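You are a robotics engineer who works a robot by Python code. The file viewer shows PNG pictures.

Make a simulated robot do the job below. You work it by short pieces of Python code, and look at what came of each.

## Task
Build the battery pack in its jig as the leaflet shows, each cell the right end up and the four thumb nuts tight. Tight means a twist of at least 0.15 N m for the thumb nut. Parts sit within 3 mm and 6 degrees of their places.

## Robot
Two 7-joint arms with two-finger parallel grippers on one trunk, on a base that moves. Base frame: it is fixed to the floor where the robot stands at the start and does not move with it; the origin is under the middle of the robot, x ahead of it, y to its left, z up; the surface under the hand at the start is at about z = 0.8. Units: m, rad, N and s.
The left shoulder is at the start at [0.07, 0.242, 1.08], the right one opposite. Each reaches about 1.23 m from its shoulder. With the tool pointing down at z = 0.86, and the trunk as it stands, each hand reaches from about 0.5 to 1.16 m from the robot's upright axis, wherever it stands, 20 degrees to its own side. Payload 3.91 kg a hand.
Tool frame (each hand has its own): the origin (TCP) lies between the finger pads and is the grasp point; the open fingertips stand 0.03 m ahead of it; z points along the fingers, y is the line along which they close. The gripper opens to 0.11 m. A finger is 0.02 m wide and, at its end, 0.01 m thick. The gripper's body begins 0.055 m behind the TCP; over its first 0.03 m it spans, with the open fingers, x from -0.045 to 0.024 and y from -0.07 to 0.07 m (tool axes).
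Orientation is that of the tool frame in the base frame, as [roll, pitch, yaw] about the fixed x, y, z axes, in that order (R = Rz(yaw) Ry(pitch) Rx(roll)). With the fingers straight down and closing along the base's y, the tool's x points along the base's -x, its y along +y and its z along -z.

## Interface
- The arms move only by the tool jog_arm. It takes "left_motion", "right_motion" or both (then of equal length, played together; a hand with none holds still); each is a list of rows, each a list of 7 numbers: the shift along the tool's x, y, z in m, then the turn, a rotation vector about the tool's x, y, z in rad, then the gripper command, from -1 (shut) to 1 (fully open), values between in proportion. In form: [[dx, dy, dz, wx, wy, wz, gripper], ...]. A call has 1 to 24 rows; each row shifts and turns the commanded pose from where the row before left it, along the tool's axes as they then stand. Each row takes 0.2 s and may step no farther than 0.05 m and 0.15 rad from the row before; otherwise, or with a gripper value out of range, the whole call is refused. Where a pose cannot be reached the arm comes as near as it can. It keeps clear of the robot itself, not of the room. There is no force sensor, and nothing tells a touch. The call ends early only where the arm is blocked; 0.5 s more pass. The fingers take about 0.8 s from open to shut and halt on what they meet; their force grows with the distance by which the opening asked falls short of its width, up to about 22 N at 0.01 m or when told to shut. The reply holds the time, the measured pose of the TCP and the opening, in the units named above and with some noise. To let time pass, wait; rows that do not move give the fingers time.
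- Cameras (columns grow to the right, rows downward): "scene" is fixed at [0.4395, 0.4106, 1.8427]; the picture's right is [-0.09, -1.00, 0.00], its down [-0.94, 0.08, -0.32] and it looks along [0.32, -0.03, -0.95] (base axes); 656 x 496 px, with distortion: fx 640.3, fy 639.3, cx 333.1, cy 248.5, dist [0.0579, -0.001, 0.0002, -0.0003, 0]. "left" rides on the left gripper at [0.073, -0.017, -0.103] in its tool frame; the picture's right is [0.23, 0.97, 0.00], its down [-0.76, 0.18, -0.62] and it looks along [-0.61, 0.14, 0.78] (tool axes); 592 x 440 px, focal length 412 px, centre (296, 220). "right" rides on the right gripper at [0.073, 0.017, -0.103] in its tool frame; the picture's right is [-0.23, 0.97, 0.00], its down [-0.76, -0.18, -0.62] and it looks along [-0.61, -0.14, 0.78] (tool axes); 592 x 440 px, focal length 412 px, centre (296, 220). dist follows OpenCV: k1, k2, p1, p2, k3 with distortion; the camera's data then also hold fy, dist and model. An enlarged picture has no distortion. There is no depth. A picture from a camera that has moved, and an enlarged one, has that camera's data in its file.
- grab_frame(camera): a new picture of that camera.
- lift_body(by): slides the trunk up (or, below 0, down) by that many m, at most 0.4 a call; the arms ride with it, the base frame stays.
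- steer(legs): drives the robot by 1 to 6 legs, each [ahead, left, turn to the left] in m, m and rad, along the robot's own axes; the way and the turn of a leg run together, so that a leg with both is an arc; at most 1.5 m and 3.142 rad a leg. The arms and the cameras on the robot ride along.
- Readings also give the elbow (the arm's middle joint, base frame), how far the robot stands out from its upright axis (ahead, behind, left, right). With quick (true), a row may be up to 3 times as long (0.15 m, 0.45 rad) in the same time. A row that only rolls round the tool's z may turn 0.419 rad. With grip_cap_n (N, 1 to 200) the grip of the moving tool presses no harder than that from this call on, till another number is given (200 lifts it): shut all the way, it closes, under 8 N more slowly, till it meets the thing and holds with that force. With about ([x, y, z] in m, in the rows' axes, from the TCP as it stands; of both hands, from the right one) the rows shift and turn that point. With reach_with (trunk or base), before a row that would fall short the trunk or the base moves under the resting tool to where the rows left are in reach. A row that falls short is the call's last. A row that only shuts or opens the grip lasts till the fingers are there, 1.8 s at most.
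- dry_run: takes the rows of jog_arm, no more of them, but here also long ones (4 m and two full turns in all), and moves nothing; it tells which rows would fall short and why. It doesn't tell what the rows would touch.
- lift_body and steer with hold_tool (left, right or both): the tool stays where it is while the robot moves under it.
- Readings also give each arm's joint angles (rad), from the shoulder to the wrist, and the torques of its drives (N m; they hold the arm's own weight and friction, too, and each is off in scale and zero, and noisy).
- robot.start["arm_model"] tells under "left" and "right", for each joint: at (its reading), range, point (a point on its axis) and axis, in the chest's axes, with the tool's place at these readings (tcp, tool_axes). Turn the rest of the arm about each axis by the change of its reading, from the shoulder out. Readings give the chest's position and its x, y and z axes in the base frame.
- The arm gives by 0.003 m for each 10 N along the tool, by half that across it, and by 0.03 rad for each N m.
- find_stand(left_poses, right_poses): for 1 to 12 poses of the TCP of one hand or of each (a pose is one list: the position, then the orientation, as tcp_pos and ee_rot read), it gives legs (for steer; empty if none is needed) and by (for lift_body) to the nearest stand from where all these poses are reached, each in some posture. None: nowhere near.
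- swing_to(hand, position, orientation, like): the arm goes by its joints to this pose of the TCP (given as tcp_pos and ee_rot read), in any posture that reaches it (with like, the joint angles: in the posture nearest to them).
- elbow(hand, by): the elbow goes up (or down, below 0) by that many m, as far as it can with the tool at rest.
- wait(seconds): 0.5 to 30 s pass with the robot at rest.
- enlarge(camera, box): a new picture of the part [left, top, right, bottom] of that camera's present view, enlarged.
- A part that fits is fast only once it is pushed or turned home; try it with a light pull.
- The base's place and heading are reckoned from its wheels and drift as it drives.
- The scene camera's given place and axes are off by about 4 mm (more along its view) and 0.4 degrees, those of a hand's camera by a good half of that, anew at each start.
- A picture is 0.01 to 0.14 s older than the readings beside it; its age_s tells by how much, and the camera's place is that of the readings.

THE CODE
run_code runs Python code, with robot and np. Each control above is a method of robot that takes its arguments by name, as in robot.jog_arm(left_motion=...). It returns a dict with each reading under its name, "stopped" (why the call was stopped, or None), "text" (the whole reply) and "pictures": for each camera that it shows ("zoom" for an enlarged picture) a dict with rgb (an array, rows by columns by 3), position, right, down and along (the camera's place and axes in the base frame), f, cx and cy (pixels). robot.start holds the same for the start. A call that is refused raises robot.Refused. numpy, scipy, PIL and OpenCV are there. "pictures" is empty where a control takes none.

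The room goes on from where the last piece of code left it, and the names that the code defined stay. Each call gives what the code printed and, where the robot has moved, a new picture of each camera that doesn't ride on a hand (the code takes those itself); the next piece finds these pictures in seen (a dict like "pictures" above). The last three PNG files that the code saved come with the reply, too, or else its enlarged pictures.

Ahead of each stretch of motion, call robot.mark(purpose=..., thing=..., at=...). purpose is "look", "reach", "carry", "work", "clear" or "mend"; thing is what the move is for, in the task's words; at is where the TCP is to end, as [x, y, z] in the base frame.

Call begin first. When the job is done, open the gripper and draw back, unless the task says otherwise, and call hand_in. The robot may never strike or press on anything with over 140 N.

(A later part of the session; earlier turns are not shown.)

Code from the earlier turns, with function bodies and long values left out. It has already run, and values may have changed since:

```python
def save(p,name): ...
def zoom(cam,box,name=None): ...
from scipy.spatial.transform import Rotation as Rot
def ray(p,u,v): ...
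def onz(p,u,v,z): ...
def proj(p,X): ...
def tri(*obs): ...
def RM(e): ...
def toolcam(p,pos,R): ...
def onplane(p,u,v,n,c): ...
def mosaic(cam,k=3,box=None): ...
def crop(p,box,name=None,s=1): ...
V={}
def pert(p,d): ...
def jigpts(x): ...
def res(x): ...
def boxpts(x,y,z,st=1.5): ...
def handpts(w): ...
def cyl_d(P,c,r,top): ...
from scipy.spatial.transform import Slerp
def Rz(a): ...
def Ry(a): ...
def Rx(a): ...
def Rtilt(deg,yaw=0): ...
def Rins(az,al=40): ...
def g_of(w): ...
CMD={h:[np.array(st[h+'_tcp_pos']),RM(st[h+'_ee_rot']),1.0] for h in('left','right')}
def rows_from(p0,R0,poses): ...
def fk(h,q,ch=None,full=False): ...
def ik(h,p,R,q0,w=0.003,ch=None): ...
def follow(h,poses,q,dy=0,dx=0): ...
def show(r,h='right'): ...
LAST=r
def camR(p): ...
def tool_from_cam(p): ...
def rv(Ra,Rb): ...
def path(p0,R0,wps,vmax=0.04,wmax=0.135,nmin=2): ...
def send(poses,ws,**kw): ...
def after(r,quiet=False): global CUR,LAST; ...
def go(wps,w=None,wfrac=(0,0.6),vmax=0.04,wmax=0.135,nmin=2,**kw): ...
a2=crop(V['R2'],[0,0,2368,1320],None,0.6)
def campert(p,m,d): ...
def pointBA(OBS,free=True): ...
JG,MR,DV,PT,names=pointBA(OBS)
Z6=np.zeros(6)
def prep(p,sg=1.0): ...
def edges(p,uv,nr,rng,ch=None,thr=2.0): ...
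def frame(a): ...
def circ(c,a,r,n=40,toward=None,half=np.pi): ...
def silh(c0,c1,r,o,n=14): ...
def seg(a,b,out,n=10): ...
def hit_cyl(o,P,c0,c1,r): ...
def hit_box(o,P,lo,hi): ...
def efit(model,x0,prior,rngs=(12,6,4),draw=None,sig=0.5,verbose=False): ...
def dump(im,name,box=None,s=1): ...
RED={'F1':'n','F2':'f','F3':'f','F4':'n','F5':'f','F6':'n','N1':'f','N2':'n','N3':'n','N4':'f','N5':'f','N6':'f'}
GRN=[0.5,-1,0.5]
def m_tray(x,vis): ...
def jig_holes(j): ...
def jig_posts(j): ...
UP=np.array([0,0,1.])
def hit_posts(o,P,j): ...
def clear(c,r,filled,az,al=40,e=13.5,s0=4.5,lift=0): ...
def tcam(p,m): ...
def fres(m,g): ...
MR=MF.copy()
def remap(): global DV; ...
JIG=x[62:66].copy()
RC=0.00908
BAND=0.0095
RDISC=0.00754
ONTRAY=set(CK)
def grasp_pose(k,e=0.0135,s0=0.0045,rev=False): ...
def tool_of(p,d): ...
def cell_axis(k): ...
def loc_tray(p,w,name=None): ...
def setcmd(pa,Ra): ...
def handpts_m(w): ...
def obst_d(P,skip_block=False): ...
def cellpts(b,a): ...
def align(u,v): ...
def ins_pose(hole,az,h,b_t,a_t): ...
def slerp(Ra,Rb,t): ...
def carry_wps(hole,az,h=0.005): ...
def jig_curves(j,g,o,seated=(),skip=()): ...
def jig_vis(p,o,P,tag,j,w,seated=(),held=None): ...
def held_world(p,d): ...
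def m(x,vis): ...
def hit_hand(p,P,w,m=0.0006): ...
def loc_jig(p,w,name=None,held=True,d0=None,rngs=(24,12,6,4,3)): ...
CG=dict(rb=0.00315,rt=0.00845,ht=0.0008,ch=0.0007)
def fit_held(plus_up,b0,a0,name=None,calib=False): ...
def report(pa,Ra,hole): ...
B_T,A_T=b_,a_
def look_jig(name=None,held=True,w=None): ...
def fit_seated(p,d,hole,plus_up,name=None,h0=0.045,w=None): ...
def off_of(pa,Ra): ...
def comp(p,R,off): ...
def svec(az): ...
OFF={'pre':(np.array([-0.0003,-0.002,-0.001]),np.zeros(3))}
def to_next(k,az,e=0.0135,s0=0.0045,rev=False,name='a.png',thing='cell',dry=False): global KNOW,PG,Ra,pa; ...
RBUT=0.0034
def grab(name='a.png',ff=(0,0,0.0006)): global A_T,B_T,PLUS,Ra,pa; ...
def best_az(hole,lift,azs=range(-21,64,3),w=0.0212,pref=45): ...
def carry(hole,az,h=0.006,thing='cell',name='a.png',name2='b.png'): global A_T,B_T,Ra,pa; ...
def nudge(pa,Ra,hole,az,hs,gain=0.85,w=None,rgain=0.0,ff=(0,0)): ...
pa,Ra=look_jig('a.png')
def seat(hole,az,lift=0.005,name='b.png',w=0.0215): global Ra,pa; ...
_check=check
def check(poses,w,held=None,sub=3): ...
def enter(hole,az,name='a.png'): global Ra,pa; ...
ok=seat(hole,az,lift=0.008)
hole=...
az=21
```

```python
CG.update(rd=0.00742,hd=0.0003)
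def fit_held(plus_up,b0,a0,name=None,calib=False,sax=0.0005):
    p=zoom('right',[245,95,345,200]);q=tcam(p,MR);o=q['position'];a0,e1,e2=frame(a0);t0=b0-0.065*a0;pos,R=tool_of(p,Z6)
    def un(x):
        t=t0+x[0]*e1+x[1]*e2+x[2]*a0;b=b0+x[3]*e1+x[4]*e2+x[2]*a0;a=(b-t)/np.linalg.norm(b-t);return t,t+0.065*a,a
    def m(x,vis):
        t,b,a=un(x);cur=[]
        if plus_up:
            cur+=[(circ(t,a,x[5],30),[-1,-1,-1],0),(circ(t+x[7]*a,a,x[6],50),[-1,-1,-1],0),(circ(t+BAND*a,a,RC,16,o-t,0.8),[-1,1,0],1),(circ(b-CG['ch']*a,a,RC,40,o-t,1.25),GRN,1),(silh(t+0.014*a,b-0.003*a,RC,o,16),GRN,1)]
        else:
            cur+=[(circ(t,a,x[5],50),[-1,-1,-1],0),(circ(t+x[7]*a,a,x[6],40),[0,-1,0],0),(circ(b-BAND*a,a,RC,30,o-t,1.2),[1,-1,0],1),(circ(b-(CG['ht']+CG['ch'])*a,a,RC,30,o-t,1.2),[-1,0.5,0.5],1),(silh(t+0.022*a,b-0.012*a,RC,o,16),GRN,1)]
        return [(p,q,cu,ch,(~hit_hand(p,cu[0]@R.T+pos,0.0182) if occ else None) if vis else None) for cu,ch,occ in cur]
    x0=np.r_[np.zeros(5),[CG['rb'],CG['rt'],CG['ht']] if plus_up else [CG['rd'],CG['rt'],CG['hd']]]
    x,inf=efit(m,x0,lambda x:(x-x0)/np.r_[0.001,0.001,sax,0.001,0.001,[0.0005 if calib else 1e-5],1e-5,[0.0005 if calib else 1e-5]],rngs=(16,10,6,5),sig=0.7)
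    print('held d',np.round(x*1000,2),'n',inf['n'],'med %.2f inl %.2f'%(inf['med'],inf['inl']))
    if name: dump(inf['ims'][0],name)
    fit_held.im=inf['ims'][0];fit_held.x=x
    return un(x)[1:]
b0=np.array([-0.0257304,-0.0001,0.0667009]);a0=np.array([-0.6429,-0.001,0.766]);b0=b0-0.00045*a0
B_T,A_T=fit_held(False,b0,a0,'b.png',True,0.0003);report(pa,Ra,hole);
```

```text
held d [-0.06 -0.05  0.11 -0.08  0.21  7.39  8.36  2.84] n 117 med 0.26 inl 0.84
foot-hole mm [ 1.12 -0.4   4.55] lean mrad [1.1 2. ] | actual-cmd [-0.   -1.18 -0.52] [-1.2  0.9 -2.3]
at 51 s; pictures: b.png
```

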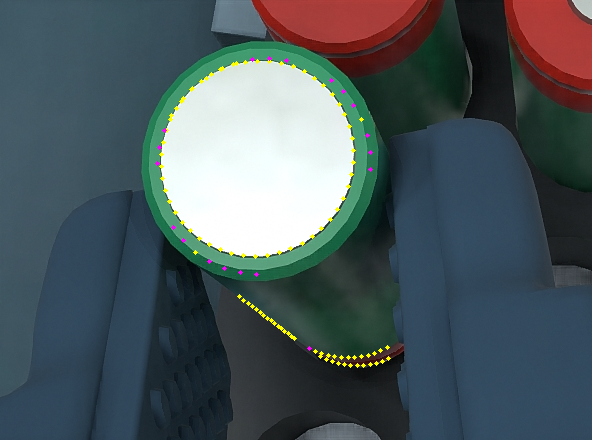

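```python
CG.update(rd=0.00739)
def fit_held(plus_up,b0,a0,name=None,sax=0.0005):
    p=zoom('right',[245,95,345,200]);q=tcam(p,MR);o=q['position'];a0,e1,e2=frame(a0);t0=b0-0.065*a0;pos,R=tool_of(p,Z6)
    def un(x):
        t=t0+x[0]*e1+x[1]*e2+x[2]*a0;b=b0+x[3]*e1+x[4]*e2+x[2]*a0;a=(b-t)/np.linalg.norm(b-t);return t,t+0.065*a,a
    def m(x,vis):
        t,b,a=un(x);cur=[]
        if plus_up:
            cur+=[(circ(t,a,CG['rb'],30),[-1,-1,-1],0),(circ(t+CG['ht']*a,a,CG['rt'],50),[-1,-1,-1],0),(circ(t+BAND*a,a,RC,16,o-t,0.8),[-1,1,0],1),(circ(b-CG['ch']*a,a,RC,40,o-t,1.25),GRN,1),(silh(t+0.014*a,b-0.003*a,RC,o,16),GRN,1)]
        else:
            cur+=[(circ(t,a,CG['rd'],60),[-1,-1,-1],0),(circ(b-BAND*a,a,RC,30,o-t,1.2),[1,-1,0],1),(circ(b-(CG['ht']+CG['ch'])*a,a,RC,30,o-t,1.2),[-1,0.5,0.5],1),(silh(t+0.022*a,b-0.012*a,RC,o,16),GRN,1)]
        return [(p,q,cu,ch,(~hit_hand(p,cu[0]@R.T+pos,0.0182) if occ else None) if vis else None) for cu,ch,occ in cur]
    x,inf=efit(m,np.zeros(5),lambda x:x/np.r_[0.001,0.001,sax,0.001,0.001],rngs=(16,10,6,5),sig=0.7)
    print('held d',np.round(x*1000,2),'n',inf['n'],'med %.2f inl %.2f'%(inf['med'],inf['inl']))
    if name: dump(inf['ims'][0],name)
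    fit_held.im=inf['ims'][0];fit_held.x=x
    return un(x)[1:]
def fit_seated(p,d,hole,plus_up,name=None,h0=0.045,w=None):
    q=campert(p,MR,d);H=jig_holes(JIG)[hole]
    def m(x,vis):
        t=H+x[:3]
        cur=[(circ(t,UP,CG['rb'],30),None),(circ(t-CG['ht']*UP,UP,CG['rt'],50),[-1,-1,-1])] if plus_up else [(circ(t,UP,CG['rd'],60),[-1,-1,-1])]
        return [(p,q,cu,ch,None) for cu,ch in cur]
    x0=np.array([0,0,h0]);x,inf=efit(m,x0,lambda x:(x-x0)/[0.002,0.002,0.01],rngs=(24,12,6,4))
    print('seated',hole,'top mm',np.round(x*1000,2),'n',inf['n'],'med %.2f inl %.2f'%(inf['med'],inf['inl']))
    if name: dump(inf['ims'][0],name,[400,200,1200,800],0.7)
    return x
B_T,A_T=fit_held(False,b0,a0,'b.png');report(pa,Ra,hole)
inn=enter(hole,az);print(inn)
if inn: print(seat(hole,az,lift=0.008,name='c.png'))
```

```text
held d [-0.08 -0.04  0.05 -0.09  0.21] n 101 med 0.17 inl 0.99
foot-hole mm [ 1.13 -0.4   4.62] lean mrad [0.9 2. ] | actual-cmd [-0.   -1.18 -0.52] [-1.2  0.9 -2.3]
t 51.1 cmd [0.7171 0.4297 0.8991] | cam-cmd [ 0.34 -1.15  0.47] [-2.8 -3.6 -2. ] | tcp-cmd [0.9 0.1 0.3] [-3.1 -2.6 -3.3] w 17.0
   q [1.004, 0.244, -1.061, 1.637, -1.658, 1.389, -0.75] tau [42.84, -5.84, 15.84, 9.89, 0.81, -1.07, -0.15] elb [0.5262, -0.1095, 0.9043] chest z 1.1763
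loc jig d [ 0.13 -0.34 -0.15  1.1   2.99 -0.58] n 208 med 0.14 inl 0.97
foot-hole mm [ 0.32 -0.22  2.88] lean mrad [2.4 1.5] | actual-cmd [ 0.1  -1.33  0.38] [-1.7 -0.6 -2.6]
t 52.1 cmd [0.7169 0.4299 0.8922] | cam-cmd [-0.53 -1.18  0.87] [-4.8 -2.5 -2.7] | tcp-cmd [ 0.2 -1.5  0.8] [-3.1 -2.6 -3.3] w 17.0
   q [0.997, 0.246, -1.066, 1.635, -1.662, 1.384, -0.756] tau [41.3, -6.87, 15.77, 10.67, 0.68, -1.02, 0.01] elb [0.5227, -0.1106, 0.9013] chest z 1.1763
loc jig d [ 0.29 -0.07 -0.47  3.2   2.2   0.8 ] n 210 med 0.17 inl 0.96
foot-hole mm [-0.61  0.42 -3.92] lean mrad [2.1 1.5] | actual-cmd [-0.52 -0.87  0.45] [-1.6 -0.3 -1.9]
held d [ 0.    0.01 -0.02 -0.02  0.01] n 101 med 0.16 inl 1.00
True
t 53.4 cmd [0.7172 0.4297 0.8841] | cam-cmd [-0.3  -0.89  0.48] [-5.6 -0.4 -1.8] | tcp-cmd [-0.8 -0.2 -1.3] [-3.7 -1.1 -1.9] w 21.9
   q [0.99, 0.246, -1.072, 1.63, -1.667, 1.377, -0.763] tau [42.97, -7.1, 16.53, 10.37, 0.82, -0.92, 0.11] elb [0.5219, -0.112, 0.9005] chest z 1.1763
loc jig d [-0.61  0.07 -0.54  3.07  0.64 -0.08] n 187 med 0.20 inl 0.98
foot-hole mm [ -0.81   0.59 -12.51] lean mrad [1.6 0.6] | actual-cmd [-0.99 -0.43 -0.04] [-2.5  0.2 -1.9]
seated (1, 0) top mm [-0.33  0.58 44.61] n 60 med 0.10 inl 1.00
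True
at 53 s; pictures: scene, b.png, a.png, c.png
```

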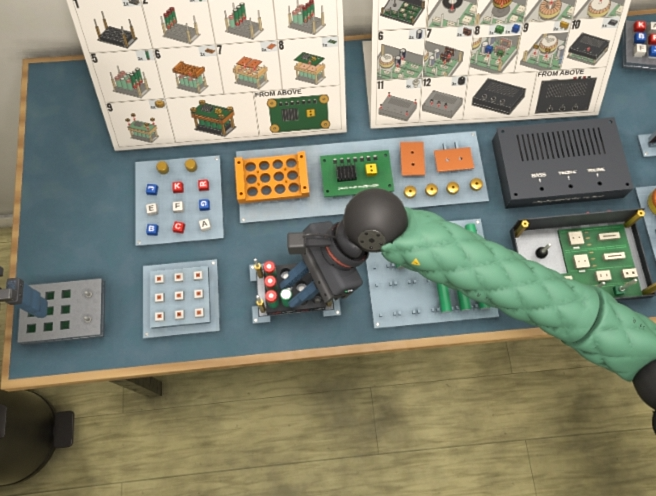

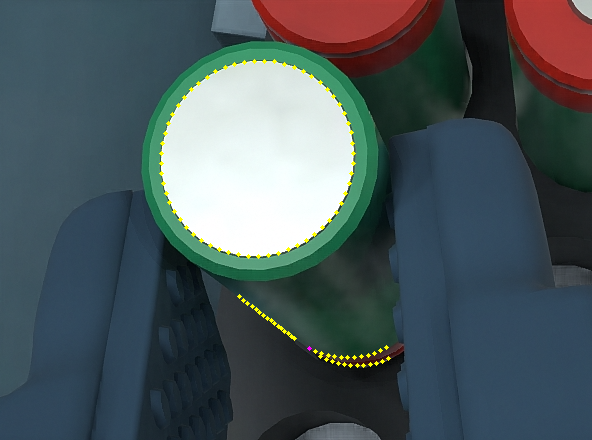

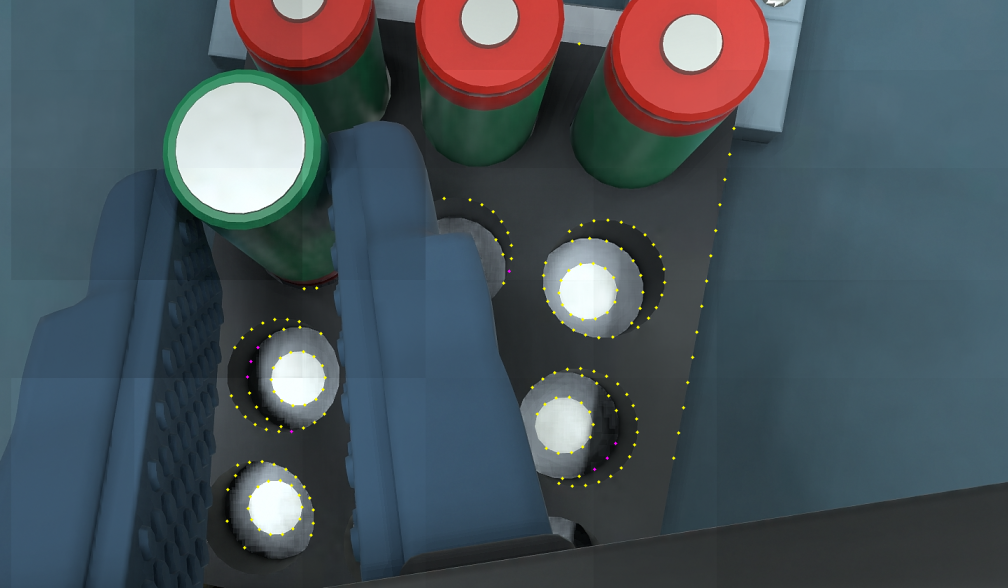

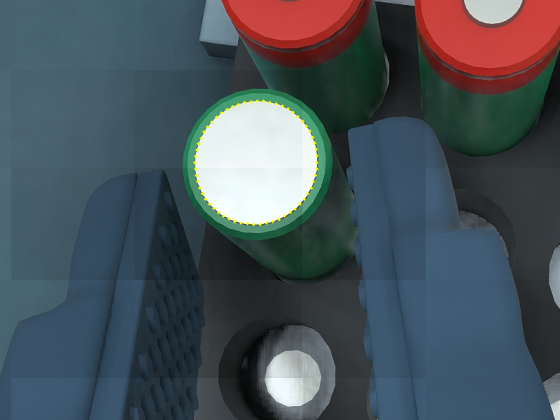

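```python
def cycle(k,hole_,want_plus,n,e=0.013,s0=0.0042,lift=0.007,azs=range(-21,64,3),rev=False,pref=45):
    global az,hole
    thing='cell %d (%s up)'%(n,'plus' if want_plus else 'minus')
    to_next(k,az,e=e,s0=s0,rev=rev,thing=thing,name=None)
    grab(name=None,ff=(-0.0001,0,-0.0001));assert PLUS==want_plus and LAST['right_grip_width']>0.015
    hole=hole_;az=best_az(hole,lift,azs,pref=pref)
    carry(hole,az,h=0.005,thing=thing,name2='b.png',name=None)
    if not enter(hole,az,None): return False
    return seat(hole,az,lift=lift,name='c.png')
OFF['hov']=(np.array([-0.0007,-0.0007,0.0002]),np.array([-0.002,-0.001,0.001]))
print(cycle('F2',(1,1),False,5))
```

```text
clear {'fing-post': np.float64(11.6), 'fing-seat': np.float64(1.3), 'fing-tray': np.float64(12.9), 'body-post': np.float64(10.5)}
rows 18
t 57.6 cmd [0.739  0.2571 0.8617] | cam-cmd [ 1.28 -1.87  0.68] [-4.9 -7.8 -0.2] | tcp-cmd [0.1 0.6 0.4] [-3.9 -4.   1.4] w 21.9
   q [1.346, 0.504, -1.707, 2.039, -2.756, 1.478, -1.484] tau [41.1, -1.41, 19.27, 6.33, -0.39, -0.39, 0.02] elb [0.5436, -0.2432, 1.0633] chest z 1.1754
loc tray d [ 1.21  0.84  1.32  3.85 11.73 -1.82] n 154 med 0.35 inl 0.89
offset [ 2.35 -1.22  0.46] [-1.   3.9 -2. ] vs plan [1.74 0.38 0.06]
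t 58.9 cmd [0.7494 0.2569 0.8377] | cam-cmd [-0.41 -1.35  1.65] [-3.4 -7.1 -2. ] | tcp-cmd [-0.8 -0.5  1.4] [-3.6 -4.6 -0. ] w 16.8
   q [1.325, 0.499, -1.723, 2.0, -2.782, 1.443, -1.48] tau [39.71, 0.1, 18.03, 6.09, -0.42, 0.14, -0.05] elb [0.5421, -0.2384, 1.0497] chest z 1.1754
loc tray d [ 1.44  0.4  -0.08  0.69  4.7   1.03] n 83 med 0.31 inl 0.82
vs plan [-1.24  0.41  0.61] [-2.  -5.1  0.4]
B_T [-26.6169  -0.1     68.6089] [-0.6389 -0.001   0.7693] plus up False w 0.0168
lift 0.007 az45: 15.6/4.2/17 az48: 14.8/3.7/17 az42: 16.5/3.3/16 az51: 14.6/2.7/18
clear {'fing-seat': np.float64(8.4), 'fing-tray': np.float64(4.5), 'fing-table': np.float64(9.6), 'held-post': np.float64(8.3), 'held-seat': np.float64(5.9), 'held-tray': np.float64(14.8), 'held-table': np.float64(4.1)}
rows 18
t 63.5 cmd [0.7501 0.4347 0.9039] | cam-cmd [ 0.02 -0.53  0.08] [-2.5 -6.7  3.4] | tcp-cmd [-1.6 -1.   0.4] [-2.3 -4.9  3.9] w 16.8
   q [1.126, 0.168, -1.138, 1.398, -1.426, 1.571, -1.215] tau [47.47, -5.96, 15.65, 12.33, 1.1, -0.78, -0.2] elb [0.5596, -0.0674, 0.9575] chest z 1.1756
held d [-0.08 -0.1  -0.86  0.06 -0.06] n 98 med 0.15 inl 1.00
loc jig d [-0.42  0.05 -0.4   2.12  5.07 -0.07] n 171 med 0.11 inl 0.96
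foot-hole mm [-0.42  0.57  5.43] lean mrad [-0.5  3.6] | actual-cmd [-1.03 -0.21 -0.24] [-0.4 -1.6  3.3]
t 64.5 cmd [0.7504 0.4342 0.8945] | cam-cmd [-0.48 -0.77  0.06] [-2.9 -3.9  2.8] | tcp-cmd [-1.4  0.5  0.3] [-0.2 -2.8  2.9] w 16.8
   q [1.119, 0.168, -1.143, 1.389, -1.429, 1.567, -1.225] tau [45.47, -5.88, 14.91, 9.98, 0.93, -0.77, -0.02] elb [0.5582, -0.0678, 0.9565] chest z 1.1757
loc jig d [ 0.38  0.16 -0.07  2.38  4.28  1.23] n 149 med 0.17 inl 0.97
foot-hole mm [ 0.19 -0.07 -3.67] lean mrad [-2.5  3.5] | actual-cmd [-0.64 -0.34  0.06] [-0.5  0.4  4.1]
held d [ 0.01 -0.    0.05  0.27 -0.29] n 97 med 0.18 inl 0.90
t 66.2 cmd [0.7503 0.4343 0.8852] | cam-cmd [-0.15 -0.49  0.26] [-3.1 -6.2 -5.1] | tcp-cmd [ 0.7 -1.3  1.4] [-0.8 -2.3 -4.5] w 21.8
   q [1.112, 0.169, -1.148, 1.389, -1.438, 1.557, -1.225] tau [45.96, -6.24, 16.72, 11.5, 0.95, -0.72, 0.0] elb [0.5579, -0.0696, 0.9528] chest z 1.1757
loc jig d [ 0.   -0.47 -0.57  1.22  5.59  0.31] n 171 med 0.17 inl 0.99
foot-hole mm [  0.1   -0.46 -13.32] lean mrad [-1.5  2.1] | actual-cmd [-0.84 -0.82 -0.22] [-1.9 -0.6 -4.8]
seated (1, 1) top mm [ 0.06  0.34 44.63] n 60 med 0.10 inl 1.00
True
at 66 s; pictures: scene, b.png, c.png
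```

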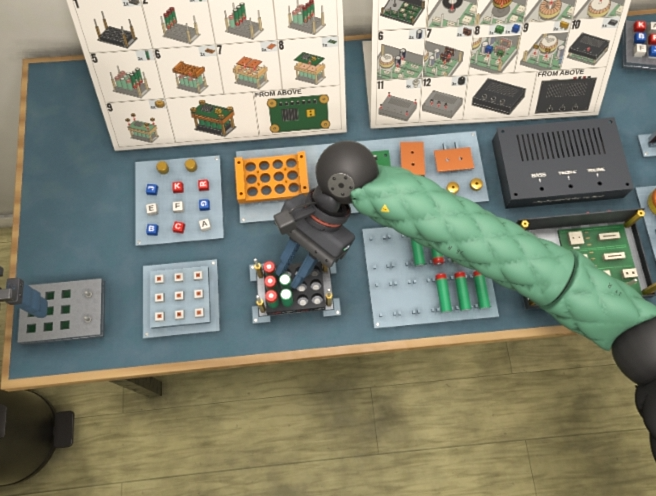

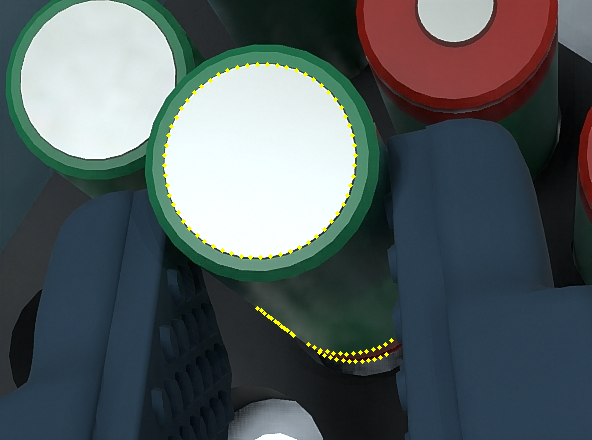

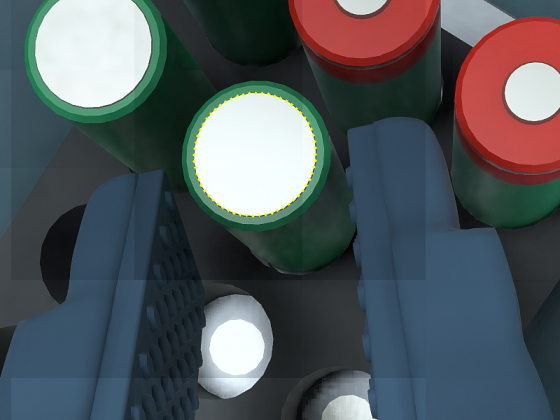

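```python
def loc_tray(p,w,name=None,extra=(),dm=np.r_[0.0016,0,0.0004,0.0005,0.004,0]):
    def m(d,vis):
        q=campert(p,MR,d);o=q['position'];out=[]
        for k in ks:
            c,a=cell_axis(k);sg=1 if RED[k]=='f' else -1;pl=c+sg*a*0.0325;mi=c-sg*a*0.0325
            cur=[(silh(mi+sg*a*0.003,pl-sg*a*0.012,RC,o,10),GRN),(circ(pl-sg*a*BAND,a,RC,10,o-c,0.9),None)]
            cur.append((circ(mi,a,RDISC,24),None) if (o-c)@a*sg<0 else (circ(pl,a,RBUT,10),None))
            for cu,ch in cur:
                v=None
                if vis:
                    v=~hit_hand(p,cu[0],w)&((cu[0]-o)@q['along']>0.09)
                    for k2 in set(ks)-{k}:
                        c2,a2_=cell_axis(k2);v&=~hit_cyl(o,cu[0],c2-a2_*0.033,c2+a2_*0.033,RC+0.0008)
                out.append((p,q,cu,ch,v))
        return out
    ks=sorted(set(ONTRAY)|set(extra));sc=p['f']/1646
    d,inf=efit(m,dm,lambda d:(d-dm)/np.r_[[0.0007]*3,[0.0012]*3],rngs=(28*sc,14*sc,6*sc,4))
    print('loc tray d',np.round(d*1000,2),'n',inf['n'],'med %.2f inl %.2f'%(inf['med'],inf['inl']))
    loc_tray.d=d;loc_tray.im=inf['ims'][0]
    if name: dump(inf['ims'][0],name,None,min(1,1000/p['rgb'].shape[1]))
    assert inf['inl']>0.65
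    return tool_of(p,d)
OFF['pre']=(np.array([0.001,-0.0013,0.0005]),np.array([-0.001,0.002,0.0]))
print(cycle('F3',(1,2),False,6))
```

```text
clear {'fing-seat': np.float64(1.7), 'fing-tray': np.float64(12.4)}
rows 16
t 69.9 cmd [0.7389 0.2247 0.8616] | cam-cmd [ 0.66 -1.89  1.47] [ 0.9 -4.2 -3.5] | tcp-cmd [-0.6 -0.5  1.9] [-0.6 -2.3 -6.7] w 21.8
   q [1.321, 0.571, -1.682, 2.07, -2.768, 1.457, -1.513] tau [39.39, -0.04, 16.2, 7.14, -0.47, -0.25, -0.11] elb [0.5222, -0.2742, 1.0583] chest z 1.178
loc tray d [ 1.02 -0.05  0.27  0.6   3.1   0.1 ] n 161 med 0.37 inl 0.92
offset [ 1.65 -1.92  1.33] [ 1.5 -1.1 -3.4] vs plan [ 0.65 -0.62  0.83]
t 71.4 cmd [0.7504 0.2254 0.8369] | cam-cmd [-2.48 -1.11  0.23] [ 1.5 -6.2 -4.1] | tcp-cmd [-1.4 -0.7  1.9] [ 0.7 -4.1 -4.9] w 16.9
   q [1.3, 0.562, -1.698, 2.026, -2.794, 1.422, -1.51] tau [39.14, 0.12, 17.18, 6.24, -0.36, 0.08, -0.21] elb [0.5258, -0.2689, 1.0466] chest z 1.1779
loc tray d [ 3.32 -0.78  1.26  0.18  4.02  0.04] n 71 med 0.31 inl 0.94
vs plan [-0.74  0.04 -0.26] [ 0.6 -1.4 -1.6]
B_T [-27.2204  -0.1     67.5728] [-0.6417 -0.001   0.767 ] plus up False w 0.0169
lift 0.007 az45: 15.3/3.3/26 az48: 17.5/2.8/28 az42: 13.2/2.4/25 az51: 19.5/1.8/29
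clear {'fing-seat': np.float64(11.5), 'fing-tray': np.float64(5.7), 'fing-table': np.float64(8.3), 'held-post': np.float64(6.3), 'held-seat': np.float64(6.0), 'held-table': np.float64(3.7)}
rows 18
t 75.4 cmd [0.7738 0.4351 0.9039] | cam-cmd [-0.18 -0.85 -0.48] [-0.1 -9.4  0.4] | tcp-cmd [-0.8 -0.7  1.2] [ 1.1 -6.9  1.3] w 16.9
   q [1.152, 0.154, -1.15, 1.328, -1.407, 1.571, -1.258] tau [47.74, -5.27, 17.68, 10.18, 1.0, -0.68, 0.0] elb [0.564, -0.0597, 0.9717] chest z 1.176
held d [ 0.04 -0.04 -0.45  0.08  0.2 ] n 96 med 0.15 inl 1.00
loc jig d [-0.01 -0.16  1.35  1.23  7.    2.09] n 193 med 0.11 inl 0.98
foot-hole mm [ 0.13 -0.36  6.7 ] lean mrad [3.  4.6] | actual-cmd [-1.06 -0.89  0.99] [ 1.2 -2.4  2.5]
t 76.4 cmd [0.7737 0.4354 0.8932] | cam-cmd [-0.5  -2.4   0.12] [-0.3 -9.1  1.2] | tcp-cmd [-0.7 -0.7  0.9] [ 1.1 -6.9  1.3] w 16.9
   q [1.143, 0.154, -1.155, 1.321, -1.412, 1.566, -1.269] tau [47.75, -7.75, 16.08, 10.48, 0.89, -0.9, 0.03] elb [0.5662, -0.0594, 0.9664] chest z 1.176
loc jig d [0.13 0.92 0.43 1.66 4.92 1.48] n 183 med 0.13 inl 1.00
foot-hole mm [ 0.21 -0.46 -4.38] lean mrad [4.7 4.8] | actual-cmd [-0.98 -1.31  0.64] [ 1.3 -4.2  2.7]
held d [ 0.02 -0.01  0.1   0.37 -0.35] n 95 med 0.16 inl 0.91
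t 77.3 cmd [0.7736 0.4356 0.8846] | cam-cmd [ 0.77 -1.4  -1.3 ] [-2.3 -6.5  2.2] | tcp-cmd [-1.4 -1.   0.3] [-0.9 -7.8 -0.1] w 21.7
   q [1.136, 0.152, -1.161, 1.316, -1.417, 1.56, -1.278] tau [49.18, -7.28, 15.84, 9.43, 0.91, -0.78, -0.21] elb [0.5594, -0.0595, 0.9636] chest z 1.176
loc jig d [-1.23 -0.22  1.32  2.29  3.2   0.39] n 176 med 0.15 inl 0.99
foot-hole mm [  0.17  -0.36 -13.58] lean mrad [3.8 3.4] | actual-cmd [-0.86 -1.34  0.07] [-0.  -3.3  2.6]
seated (1, 2) top mm [ 0.26 -0.19 44.65] n 60 med 0.12 inl 1.00
True
at 77 s; pictures: scene, b.png, c.png
```

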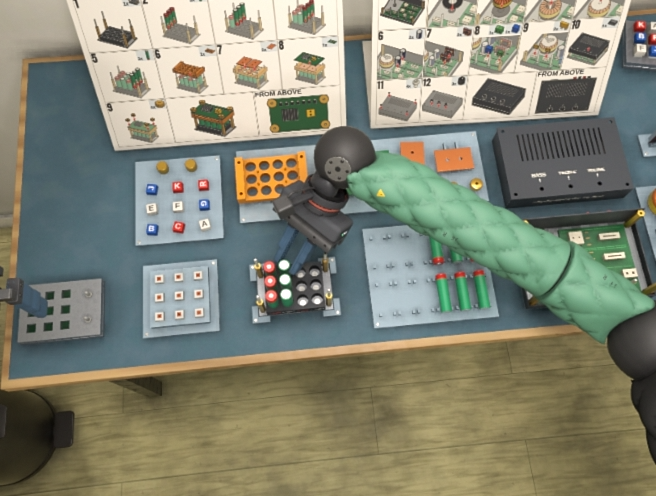

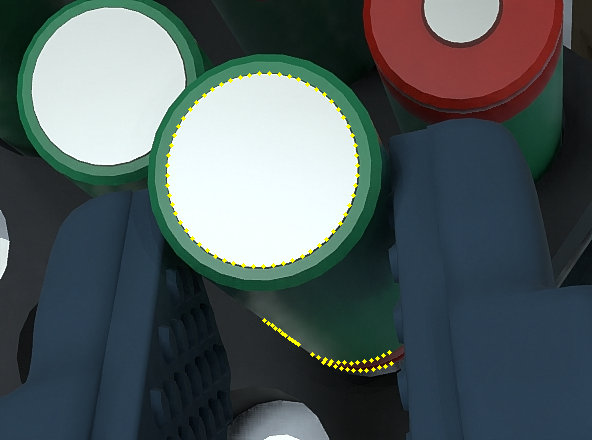

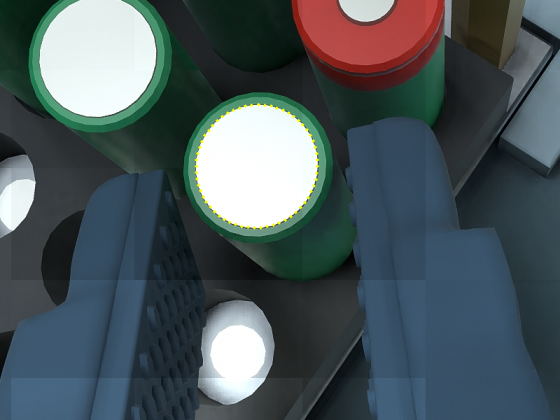

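```python
OFF['hov']=(np.array([-0.0009,-0.0008,0.0003]),np.array([-0.0005,-0.002,0.002]))
print(cycle('F4',(2,0),True,7,e=0.0128,s0=0.004,azs=range(33,56,2)))
```

```text
clear {'fing-seat': np.float64(1.7), 'fing-tray': np.float64(12.3)}
rows 16
t 81.1 cmd [0.7383 0.1932 0.861 ] | cam-cmd [-1.82 -2.04  0.4 ] [ 0.4 -3.  -2.3] | tcp-cmd [-1.2 -0.6 -0.2] [ 1.9 -3.5 -4.1] w 21.7
   q [1.299, 0.634, -1.66, 2.096, -2.775, 1.431, -1.548] tau [37.48, -0.72, 18.2, 6.94, -0.39, -0.45, 0.11] elb [0.5077, -0.3013, 1.0511] chest z 1.1776
loc tray d [ 3.12 -0.34  0.77  2.05  3.45 -0.08] n 135 med 0.39 inl 0.89
offset [ 1.26 -2.37  0.71] [ 2.4  0.4 -2.4] vs plan [-0.38 -0.45 -0.62]
t 82.7 cmd [0.7508 0.1937 0.8377] | cam-cmd [-0.09 -2.26 -0.15] [-0.8 -6.7 -3.4] | tcp-cmd [-1.  -0.9  0.7] [ 0.7 -4.  -1. ] w 16.9
   q [1.278, 0.623, -1.676, 2.053, -2.806, 1.398, -1.546] tau [38.96, -0.48, 16.87, 7.38, -0.55, -0.32, -0.26] elb [0.5051, -0.2977, 1.0448] chest z 1.1775
loc tray d [ 1.49 -0.09  0.48  1.78  4.3   2.94] n 71 med 0.29 inl 0.85
vs plan [ 0.24  0.41 -0.85] [-0.8 -2.7  1.3]
B_T [-26.9305  -0.1     66.7533] [-0.6407 -0.001   0.7678] plus up True w 0.0169
lift 0.007 az41: 4.4/4.1/15 az43: 5.4/3.8/15 az39: 3.4/4.0/16 az45: 6.3/3.2/15
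clear {'fing-post': np.float64(5.9), 'fing-seat': np.float64(8.1), 'fing-tray': np.float64(5.5), 'fing-table': np.float64(9.7), 'held-post': np.float64(13.2), 'held-seat': np.float64(5.9), 'held-table': np.float64(5.5)}
rows 18
t 86.8 cmd [0.7245 0.4104 0.9025] | cam-cmd [-0.53 -0.6   0.23] [ 1.8 -4.5 -2.8] | tcp-cmd [-1.  -0.3 -0.5] [ 1.6 -3.5 -3.3] w 16.9
   q [1.094, 0.243, -1.138, 1.524, -1.438, 1.511, -1.11] tau [43.94, -4.44, 16.9, 10.25, 1.01, -0.73, -0.02] elb [0.5485, -0.11, 0.9471] chest z 1.1784
held d [-0.35 -0.03 -0.58  0.06 -0.01] n 120 med 0.14 inl 1.00
loc jig d [-0.5  -0.73 -1.03  2.46  4.47 -0.72] n 116 med 0.13 inl 0.97
foot-hole mm [-0.78  0.24  4.66] lean mrad [-5.8  9.8] | actual-cmd [-1.59 -1.   -0.72] [ 4.2 -0.  -3.5]
t 87.2 cmd [0.7252 0.4102 0.8999] | cam-cmd [-0.81 -1.36  0.61] [ 0.8 -4.  -5. ] | tcp-cmd [-1.9 -1.3  0.8] [ 1.6 -3.5 -3.3] w 16.9
   q [1.093, 0.244, -1.14, 1.525, -1.44, 1.511, -1.112] tau [45.17, -4.18, 18.62, 11.0, 0.88, -1.03, 0.12] elb [0.5504, -0.112, 0.9441] chest z 1.1784
loc jig d [-0.53  0.42  0.25  2.03  3.01  1.55] n 107 med 0.10 inl 0.97
foot-hole mm [-0.14  0.22  3.6 ] lean mrad [-4.9  8.4] | actual-cmd [-1.72 -0.71  0.91] [ 2.8 -0.9 -3.4]
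t 88.2 cmd [0.7253 0.41   0.8923] | cam-cmd [-0.04 -0.4   0.56] [ 1.  -0.6 -2.6] | tcp-cmd [-0.5 -1.4  0.6] [ 2.1 -1.1 -5. ] w 17.0
   q [1.086, 0.244, -1.143, 1.517, -1.442, 1.508, -1.121] tau [46.31, -4.99, 17.87, 10.82, 0.82, -0.75, -0.13] elb [0.5437, -0.1112, 0.9445] chest z 1.1784
loc jig d [-1.03 -0.9   0.72  2.02  2.74 -0.28] n 113 med 0.10 inl 0.98
foot-hole mm [ 0.06 -0.29 -3.53] lean mrad [-8.   8.6] | actual-cmd [-1.42 -1.03  1.33] [ 3.   2.1 -2.8]
held d [-0.06  0.07 -0.03  0.27 -0.2 ] n 120 med 0.24 inl 1.00
t 89.1 cmd [0.7253 0.4101 0.8828] | cam-cmd [-0.38 -1.26  1.03] [-0.1 -0.9 -3.4] | tcp-cmd [-0.9 -2.2  1.3] [ 0.3 -3.6 -5.7] w 21.7
   q [1.079, 0.244, -1.148, 1.513, -1.449, 1.503, -1.127] tau [46.22, -5.42, 15.91, 10.87, 0.68, -0.87, 0.31] elb [0.5457, -0.1115, 0.9405] chest z 1.1784
loc jig d [-0.42  0.03 -0.39  1.42  2.83  0.26] n 128 med 0.15 inl 0.97
foot-hole mm [  0.31  -0.28 -13.67] lean mrad [-7.8  6.9] | actual-cmd [-1.16 -1.06  0.68] [ 1.3  1.9 -3.2]
seated (2, 0) top mm [-0.59  0.5  44.92] n 80 med 0.10 inl 1.00
True
at 89 s; pictures: scene, b.png, c.png
```

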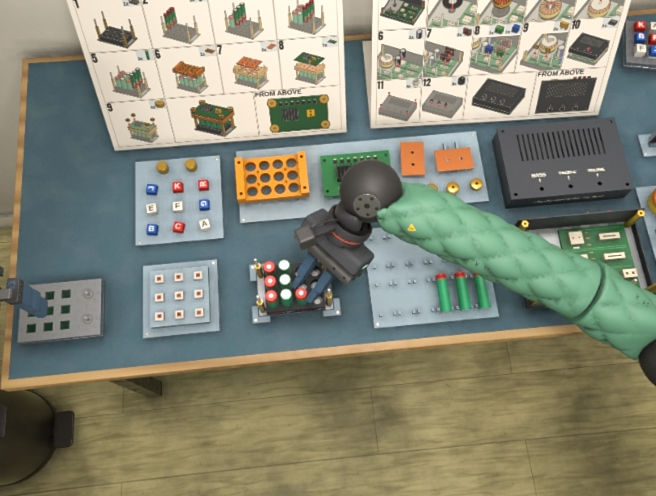

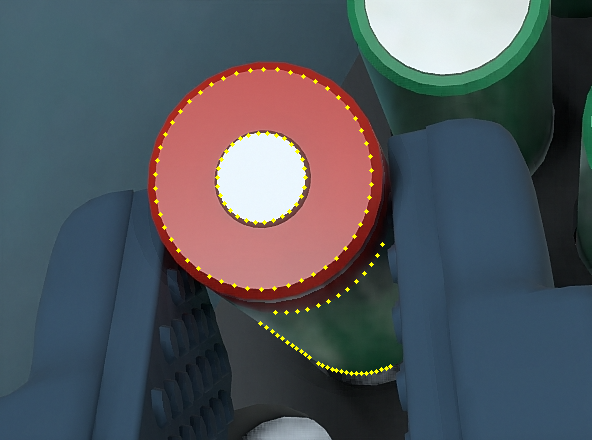

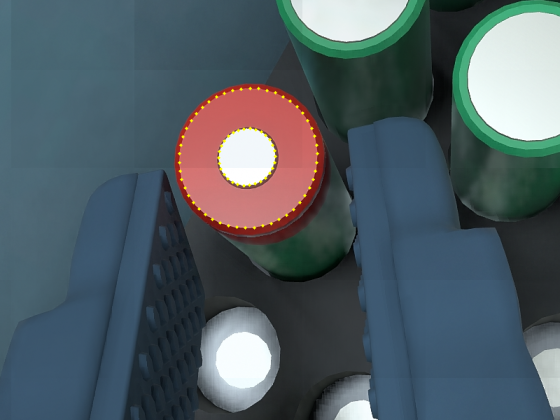

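```python
R0s=campert(crop(V['R0'],[0,0,2368,1320],None,0.25),MR,DV['R0']);a2c=campert(a2,MR,DV['R2'])
print('standoff',tri((a2c,133,617),(R0s,345,113)),'lid',tri((a2c,246,664),(R0s,353,169)))
def chest(r=None):
    r=r or LAST;return np.array(r['chest position']),np.array(r['chest axes']).T
def jac(q,ch):
    p,R,J=fk('right',q,ch,True);return p,R,np.array([np.r_[np.cross(a,p-o),a] for o,a in J]).T,J
def sim(poses,q,W=np.ones(7),pr=False):
    ch=chest();q=np.array(q,float);p0,R0=CMD['right'][:2];pf,Rf=fk('right',q,ch);dp=pf-p0;out=[]
    for p,R in poses:
        sl=Slerp([0,1],Rot.from_matrix([R0,R]))
        for t in np.linspace(0,1,5)[1:]:
            for _ in range(2):
                a,b,J,_j=jac(q,ch);e=np.r_[p0+(p-p0)*t+dp-a,rv(sl(t).as_matrix(),b)];Jw=J*W;q=q+W*(Jw.T@np.linalg.solve(Jw@Jw.T+1e-8*np.eye(6),e))
        p0,R0=p,R;J_=jac(q,ch)[3];out.append((q.copy(),J_[3][0],J_[5][0]))
        if pr: print(np.round(q,2),'elb',J_[3][0],'wrist',J_[5][0])
    return out
ps=to_next('F4',az,dry=True);o=sim(ps,LAST['right_joint angles']);print(o[-1])
ps=to_next('N4',az,rev=True,dry=True);o=sim(ps,LAST['right_joint angles'],pr=True)
print(robot.dry_run(right_motion=rows_from(*CMD['right'][:2],[(p,R,-0.6) for p,R in ps])[:24])['text'])
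```

```text
standoff (array([0.799 , 0.0484, 0.8615]), [0.2, 0.2]) lid (array([0.8614, 0.0471, 0.841 ]), [0.18, 0.18])
clear {'fing-post': np.float64(4.0), 'fing-seat': np.float64(1.6), 'fing-tray': np.float64(13.1)}
rows 17
(array([ 1.2978,  0.6351, -1.6535,  2.0958, -2.764 ,  1.432 , -1.561 ]), array([ 0.5073, -0.3021,  1.0533]), array([0.5861, 0.1885, 0.9925]))
clear {'fing-post': np.float64(4.0), 'fing-seat': np.float64(1.6), 'fing-tray': np.float64(11.3)}
rows 22
[ 1.09  0.24 -1.14  1.51 -1.43  1.52 -1.12] elb [ 0.5491 -0.1081  0.9486] wrist [0.7985 0.3129 1.0537]
[ 1.13  0.24 -1.12  1.52 -1.4   1.55 -1.09] elb [ 0.5561 -0.1093  0.9645] wrist [0.8027 0.3087 1.0871]
[ 1.15  0.27 -1.12  1.53 -1.39  1.58 -1.01] elb [ 0.5591 -0.1226  0.9782] wrist [0.8067 0.2929 1.1071]
[ 1.17  0.29 -1.13  1.54 -1.39  1.6  -0.89] elb [ 0.5612 -0.1311  0.9884] wrist [0.8064 0.2869 1.1138]
[ 1.19  0.3  -1.15  1.55 -1.39  1.62 -0.76] elb [ 0.5634 -0.1369  0.9982] wrist [0.8063 0.2838 1.1191]
[ 1.21  0.31 -1.17  1.55 -1.39  1.65 -0.63] elb [ 0.5656 -0.1412  1.0076] wrist [0.8069 0.2819 1.1232]
[ 1.23  0.31 -1.19  1.55 -1.38  1.68 -0.51] elb [ 0.5677 -0.1445  1.0165] wrist [0.8081 0.2806 1.1265]
[ 1.25  0.32 -1.21  1.54 -1.37  1.71 -0.39] elb [ 0.5697 -0.1471  1.025 ] wrist [0.8102 0.2795 1.1288]
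[ 1.26  0.32 -1.23  1.54 -1.36  1.74 -0.27] elb [ 0.5715 -0.1492  1.033 ] wrist [0.8131 0.2783 1.1301]
[ 1.28  0.33 -1.25  1.53 -1.35  1.77 -0.15] elb [ 0.5731 -0.1512  1.0404] wrist [0.8168 0.2767 1.1306]
[ 1.29  0.33 -1.27  1.52 -1.33  1.8  -0.04] elb [ 0.5743 -0.1533  1.0473] wrist [0.8213 0.2741 1.1301]
[ 1.31  0.34 -1.29  1.51 -1.3   1.83  0.08] elb [ 0.5751 -0.1562  1.0536] wrist [0.8268 0.2699 1.1287]
[ 1.32  0.35 -1.31  1.5  -1.28  1.86  0.18] elb [ 0.575  -0.1609  1.0587] wrist [0.8333 0.2627 1.125 ]
[ 1.33  0.36 -1.33  1.48 -1.26  1.89  0.29] elb [ 0.574  -0.167   1.0624] wrist [0.8407 0.2529 1.1184]
[ 1.33  0.37 -1.35  1.47 -1.23  1.92  0.39] elb [ 0.5724 -0.1736  1.0648] wrist [0.8487 0.2414 1.1091]
[ 1.33  0.38 -1.37  1.45 -1.21  1.94  0.5 ] elb [ 0.5705 -0.18    1.0659] wrist [0.857  0.2293 1.0973]
[ 1.33  0.39 -1.39  1.43 -1.18  1.97  0.6 ] elb [ 0.5687 -0.1853  1.0658] wrist [0.8652 0.2175 1.0832]
[ 1.33  0.4  -1.42  1.41 -1.16  1.98  0.7 ] elb [ 0.5671 -0.189   1.0644] wrist [0.8732 0.2071 1.0671]
[ 1.33  0.4  -1.44  1.38 -1.13  1.99  0.81] elb [ 0.566  -0.1902  1.0618] wrist [0.8805 0.199  1.0491]
[ 1.32  0.4  -1.46  1.36 -1.1   2.    0.91] elb [ 0.5657 -0.1885  1.058 ] wrist [0.887  0.1943 1.0297]
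[ 1.31  0.4  -1.49  1.34 -1.08  2.    1.01] elb [ 0.5649 -0.186   1.0511] wrist [0.889  0.193  1.0072]
[ 1.3   0.4  -1.5   1.33 -1.08  1.99  1.05] elb [ 0.5636 -0.1855  1.0458] wrist [0.8878 0.1922 0.9927]
every row is in reach
at 89 s; pictures: scene
```

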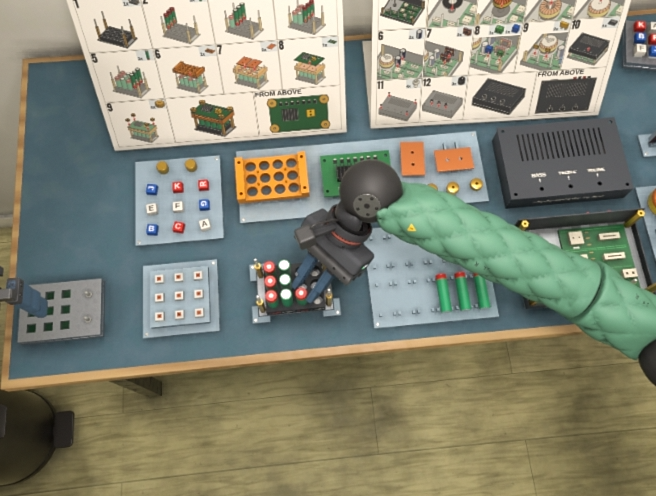

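```python
_lt=loc_tray;DM=[np.r_[-0.001,0,0.0004,0,-0.002,0]]
def loc_tray_rev(p,w,name=None,extra=()): 
    r=_lt(p,w,name,extra,dm=DM[0]);return r
sv_pre=OFF['pre'];OFF['pre']=(np.array([-0.001,-0.0013,0.0005]),np.zeros(3))
loc_tray=loc_tray_rev
try: to_next('N4',az,e=0.013,s0=0.0042,rev=True,thing='cell 8 (plus up)')
finally: loc_tray=_lt
```

```text
clear {'fing-post': np.float64(4.0), 'fing-seat': np.float64(1.6), 'fing-tray': np.float64(12.2)}
rows 22
t 93.9 cmd [0.7529 0.1927 0.8616] | cam-cmd [-1.96 -1.81  0.87] [-4.4 -3.7 -2.3] | tcp-cmd [-1.6  0.5  0.3] [-4.2 -3.7 -1.7] w 21.7
   q [1.494, 0.386, -1.796, 1.335, -0.892, 1.829, 0.949] tau [49.51, -1.79, 18.32, 2.83, 0.82, -0.07, -0.02] elb [0.5774, -0.1825, 1.1259] chest z 1.1728
loc tray d [ 1.44  0.05  1.12  7.83 -1.32  2.23] n 107 med 0.32 inl 0.85
offset [-0.54 -1.96  1.96] [ 3.4 -5.  -0.1] vs plan [ 0.46 -0.66  1.46]
at 94 s; pictures: scene, a.png
```

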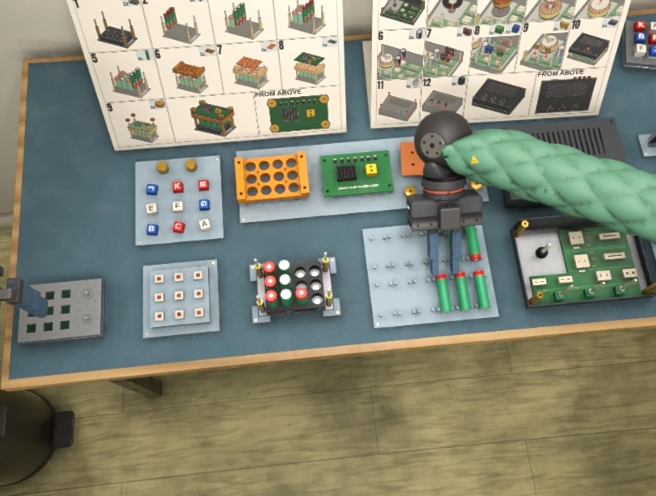

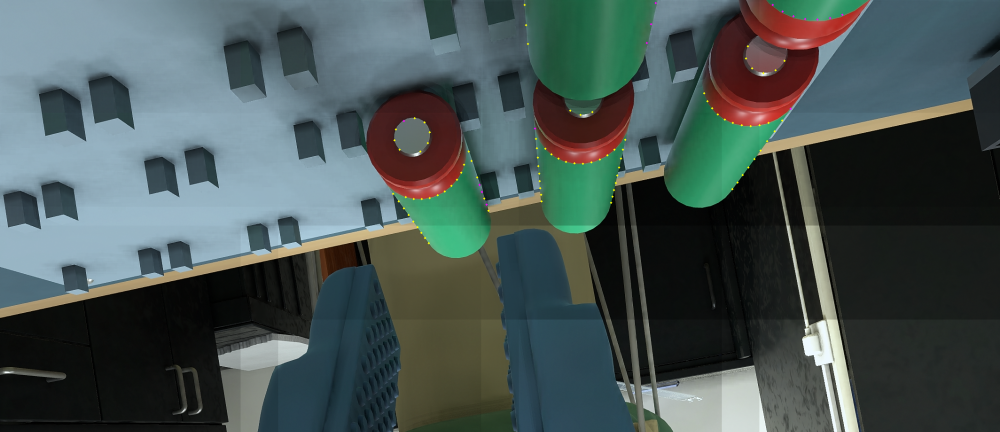

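```python
_check([(PG[0],PG[1])],0.0217)
DM[0]=loc_tray.d.copy() if hasattr(loc_tray,'d') else DM[0];print(DM[0])
DM[0]=np.r_[0.0005,0,0.0005,0.004,-0.001,0.001]
loc_tray=loc_tray_rev
try: grab(name='a.png',ff=(0.0,0,-0.0002))
finally: loc_tray=_lt
hole=(2,1);az=best_az(hole,0.007,range(33,56,2))
wps=carry_wps(hole,az,0.005);ps=path(*CMD['right'][:2],wps);check(ps,0.0182,cellpts(B_T,A_T));print(len(ps));o=sim(ps,LAST['right_joint angles']);print(o[len(o)//2],o[-1])
```

```text
clear {'fing-tray': np.float64(1.7), 'fing-table': np.float64(4.7)}
[ 0.0015 -0.0001  0.0005  0.0018  0.0043  0.0029]
t 95.2 cmd [0.7405 0.1933 0.8363] | cam-cmd [-1.45 -1.01  0.54] [-4.9 -2.9 -2.2] | tcp-cmd [-1.4 -0.8  0.8] [-1.8 -5.2 -4.7] w 16.7
   q [1.463, 0.389, -1.806, 1.351, -0.913, 1.801, 0.946] tau [49.34, -2.65, 18.54, 2.01, 1.09, 0.12, -0.13] elb [0.5748, -0.185, 1.1114] chest z 1.1752
loc tray d [ 0.12 -1.27  0.33  1.91 -4.56 -1.89] n 67 med 0.32 inl 0.90
vs plan [-0.72 -0.05 -1.44] [-5.3 -3.9 -4. ]
B_T [-27.5355  -0.1     65.5576] [-0.6457 -0.001   0.7636] plus up True w 0.0167
lift 0.007 az45: 2.8/2.0/25 az47: 2.4/1.8/25 az43: 3.7/1.4/24 az49: 2.3/1.2/25
clear {'fing-post': np.float64(14.1), 'fing-seat': np.float64(8.2), 'fing-tray': np.float64(4.9), 'fing-table': np.float64(7.5), 'held-seat': np.float64(4.5), 'held-table': np.float64(4.2)}
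24
(array([ 1.4629,  0.364 , -1.4679,  1.5129, -1.147 ,  1.6795, -0.1788]), array([ 0.5838, -0.1705,  1.1237]), array([0.8265, 0.2665, 1.1486])) (array([ 1.2294,  0.2451, -1.3022,  1.4252, -1.2645,  1.459 , -1.2427]), array([ 0.5739, -0.109 ,  1.0064]), array([0.8259, 0.3208, 1.0547]))
at 95 s; pictures: scene, a.png
```

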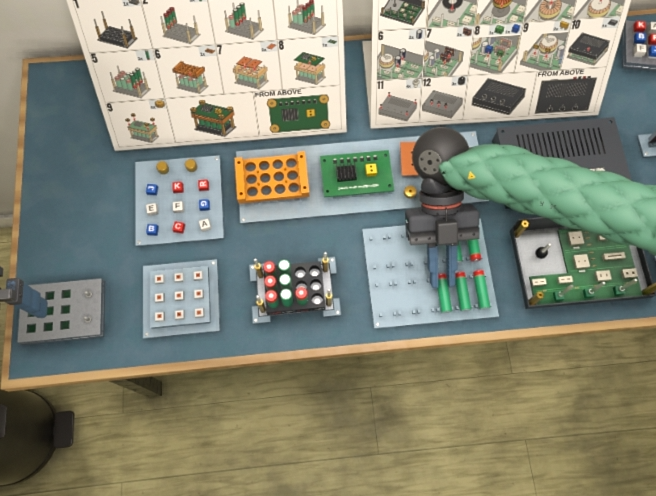

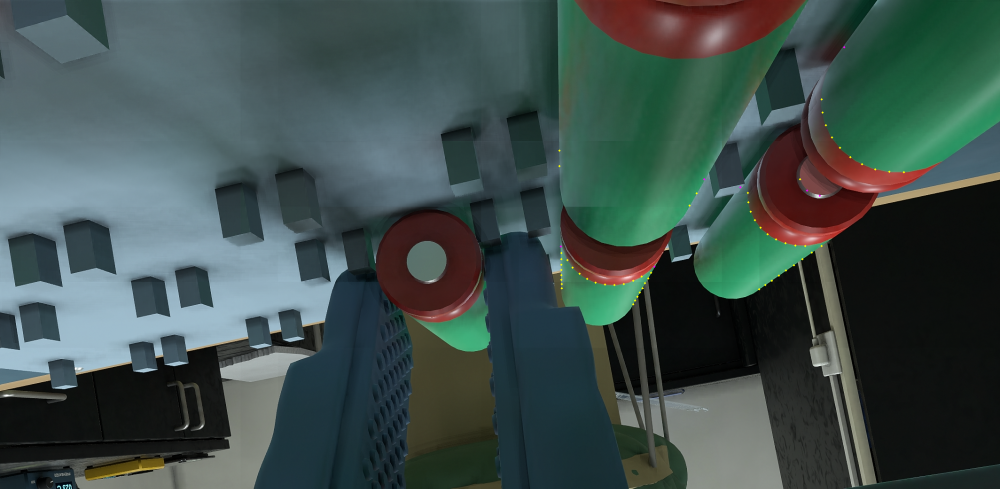

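```python
OFF['pre']=(np.array([0.0012,-0.0018,0.0007]),np.array([0.0,0.001,-0.001]))
OFF['hov']=(np.array([-0.001,-0.0008,0.0003]),np.array([0.0,-0.001,0.0]))
az=45;carry(hole,az,h=0.006,thing='cell 8 (plus up)',name=None)
inn=enter(hole,az,'a.png');print(inn)
if inn: print(seat(hole,az,lift=0.009,name='c.png'))
```

```text
clear {'fing-post': np.float64(14.7), 'fing-seat': np.float64(7.2), 'fing-tray': np.float64(5.1), 'fing-table': np.float64(8.5), 'held-seat': np.float64(6.0), 'held-table': np.float64(5.2)}
rows 24
t 100.5 cmd [0.7491 0.4123 0.9029] | cam-cmd [ 0.93 -2.74  1.9 ] [-1.7 -7.6 -2.6] | tcp-cmd [-1.   0.9  1. ] [ 0.2 -5.4 -2.8] w 16.7
   q [1.232, 0.25, -1.309, 1.428, -1.271, 1.445, -1.25] tau [47.54, -4.13, 18.01, 7.78, 1.02, -0.69, 0.09] elb [0.5714, -0.1115, 1.0126] chest z 1.1804
held d [-0.15  0.04 -0.58 -0.14  0.05] n 123 med 0.12 inl 1.00
loc jig d [-0.45  0.8  -1.33  2.54  6.68 -0.23] n 128 med 0.13 inl 0.98
foot-hole mm [ 0.81 -0.79  6.98] lean mrad [-0.2  1. ] | actual-cmd [-0.36 -1.62  0.68] [ 0.8 -0.9 -2.8]
t 101.2 cmd [0.7484 0.413  0.8979] | cam-cmd [-0.65 -2.6   1.78] [-0.7 -7.6 -3.8] | tcp-cmd [-0.6  0.1  1.7] [ 0.2 -5.4 -2.8] w 16.7
   q [1.227, 0.25, -1.311, 1.429, -1.274, 1.442, -1.25] tau [47.57, -4.22, 19.39, 7.48, 1.04, -0.75, -0.21] elb [0.5742, -0.1124, 1.011] chest z 1.1803
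loc jig d [ 0.08  1.   -0.24  0.49  4.71  1.02] n 117 med 0.10 inl 0.98
foot-hole mm [-0.58 -0.09  2.9 ] lean mrad [ 1.8 -0. ] | actual-cmd [-1.15 -1.56  1.63] [-0.3 -2.9 -2.7]
t 102.3 cmd [0.7489 0.413  0.891 ] | cam-cmd [ 0.83 -2.38  0.8 ] [-3.2 -6.6 -4. ] | tcp-cmd [-1.5 -1.1  0.1] [-0.9 -4.3 -1.5] w 16.7
   q [1.222, 0.246, -1.314, 1.421, -1.278, 1.438, -1.258] tau [46.91, -5.19, 18.73, 7.05, 1.2, -0.66, -0.06] elb [0.5706, -0.1088, 1.0057] chest z 1.1803
loc jig d [-0.95  0.97 -0.54  2.16  4.95  1.53] n 118 med 0.10 inl 0.99
foot-hole mm [ 0.25  0.33 -5.27] lean mrad [ 0.6 -0.8] | actual-cmd [-0.73 -1.16  0.35] [-1.  -1.7 -2.4]
held d [-0.    0.    0.01  0.36 -0.33] n 114 med 0.20 inl 0.96
True
t 103.1 cmd [0.7488 0.4129 0.8853] | cam-cmd [ 0.09 -2.12 -0.16] [-3.2 -6.1 -3.9] | tcp-cmd [ 0.1 -1.4  1. ] [-1.  -5.6 -6.2] w 21.7
   q [1.216, 0.246, -1.318, 1.417, -1.281, 1.436, -1.264] tau [47.41, -5.04, 18.2, 8.26, 0.96, -0.8, -0.18] elb [0.5662, -0.1077, 1.0006] chest z 1.1803
loc jig d [-0.25  0.4   0.56  2.22  4.55  1.32] n 132 med 0.12 inl 0.98
foot-hole mm [  0.13  -0.14 -10.87] lean mrad [ 0.5 -0.8] | actual-cmd [-0.72 -1.47  0.48] [-1.  -1.6 -2.6]
seated (2, 1) top mm [ 0.16 -0.05 45.05] n 80 med 0.12 inl 1.00
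True
at 103 s; pictures: scene, b.png, a.png, c.png
```

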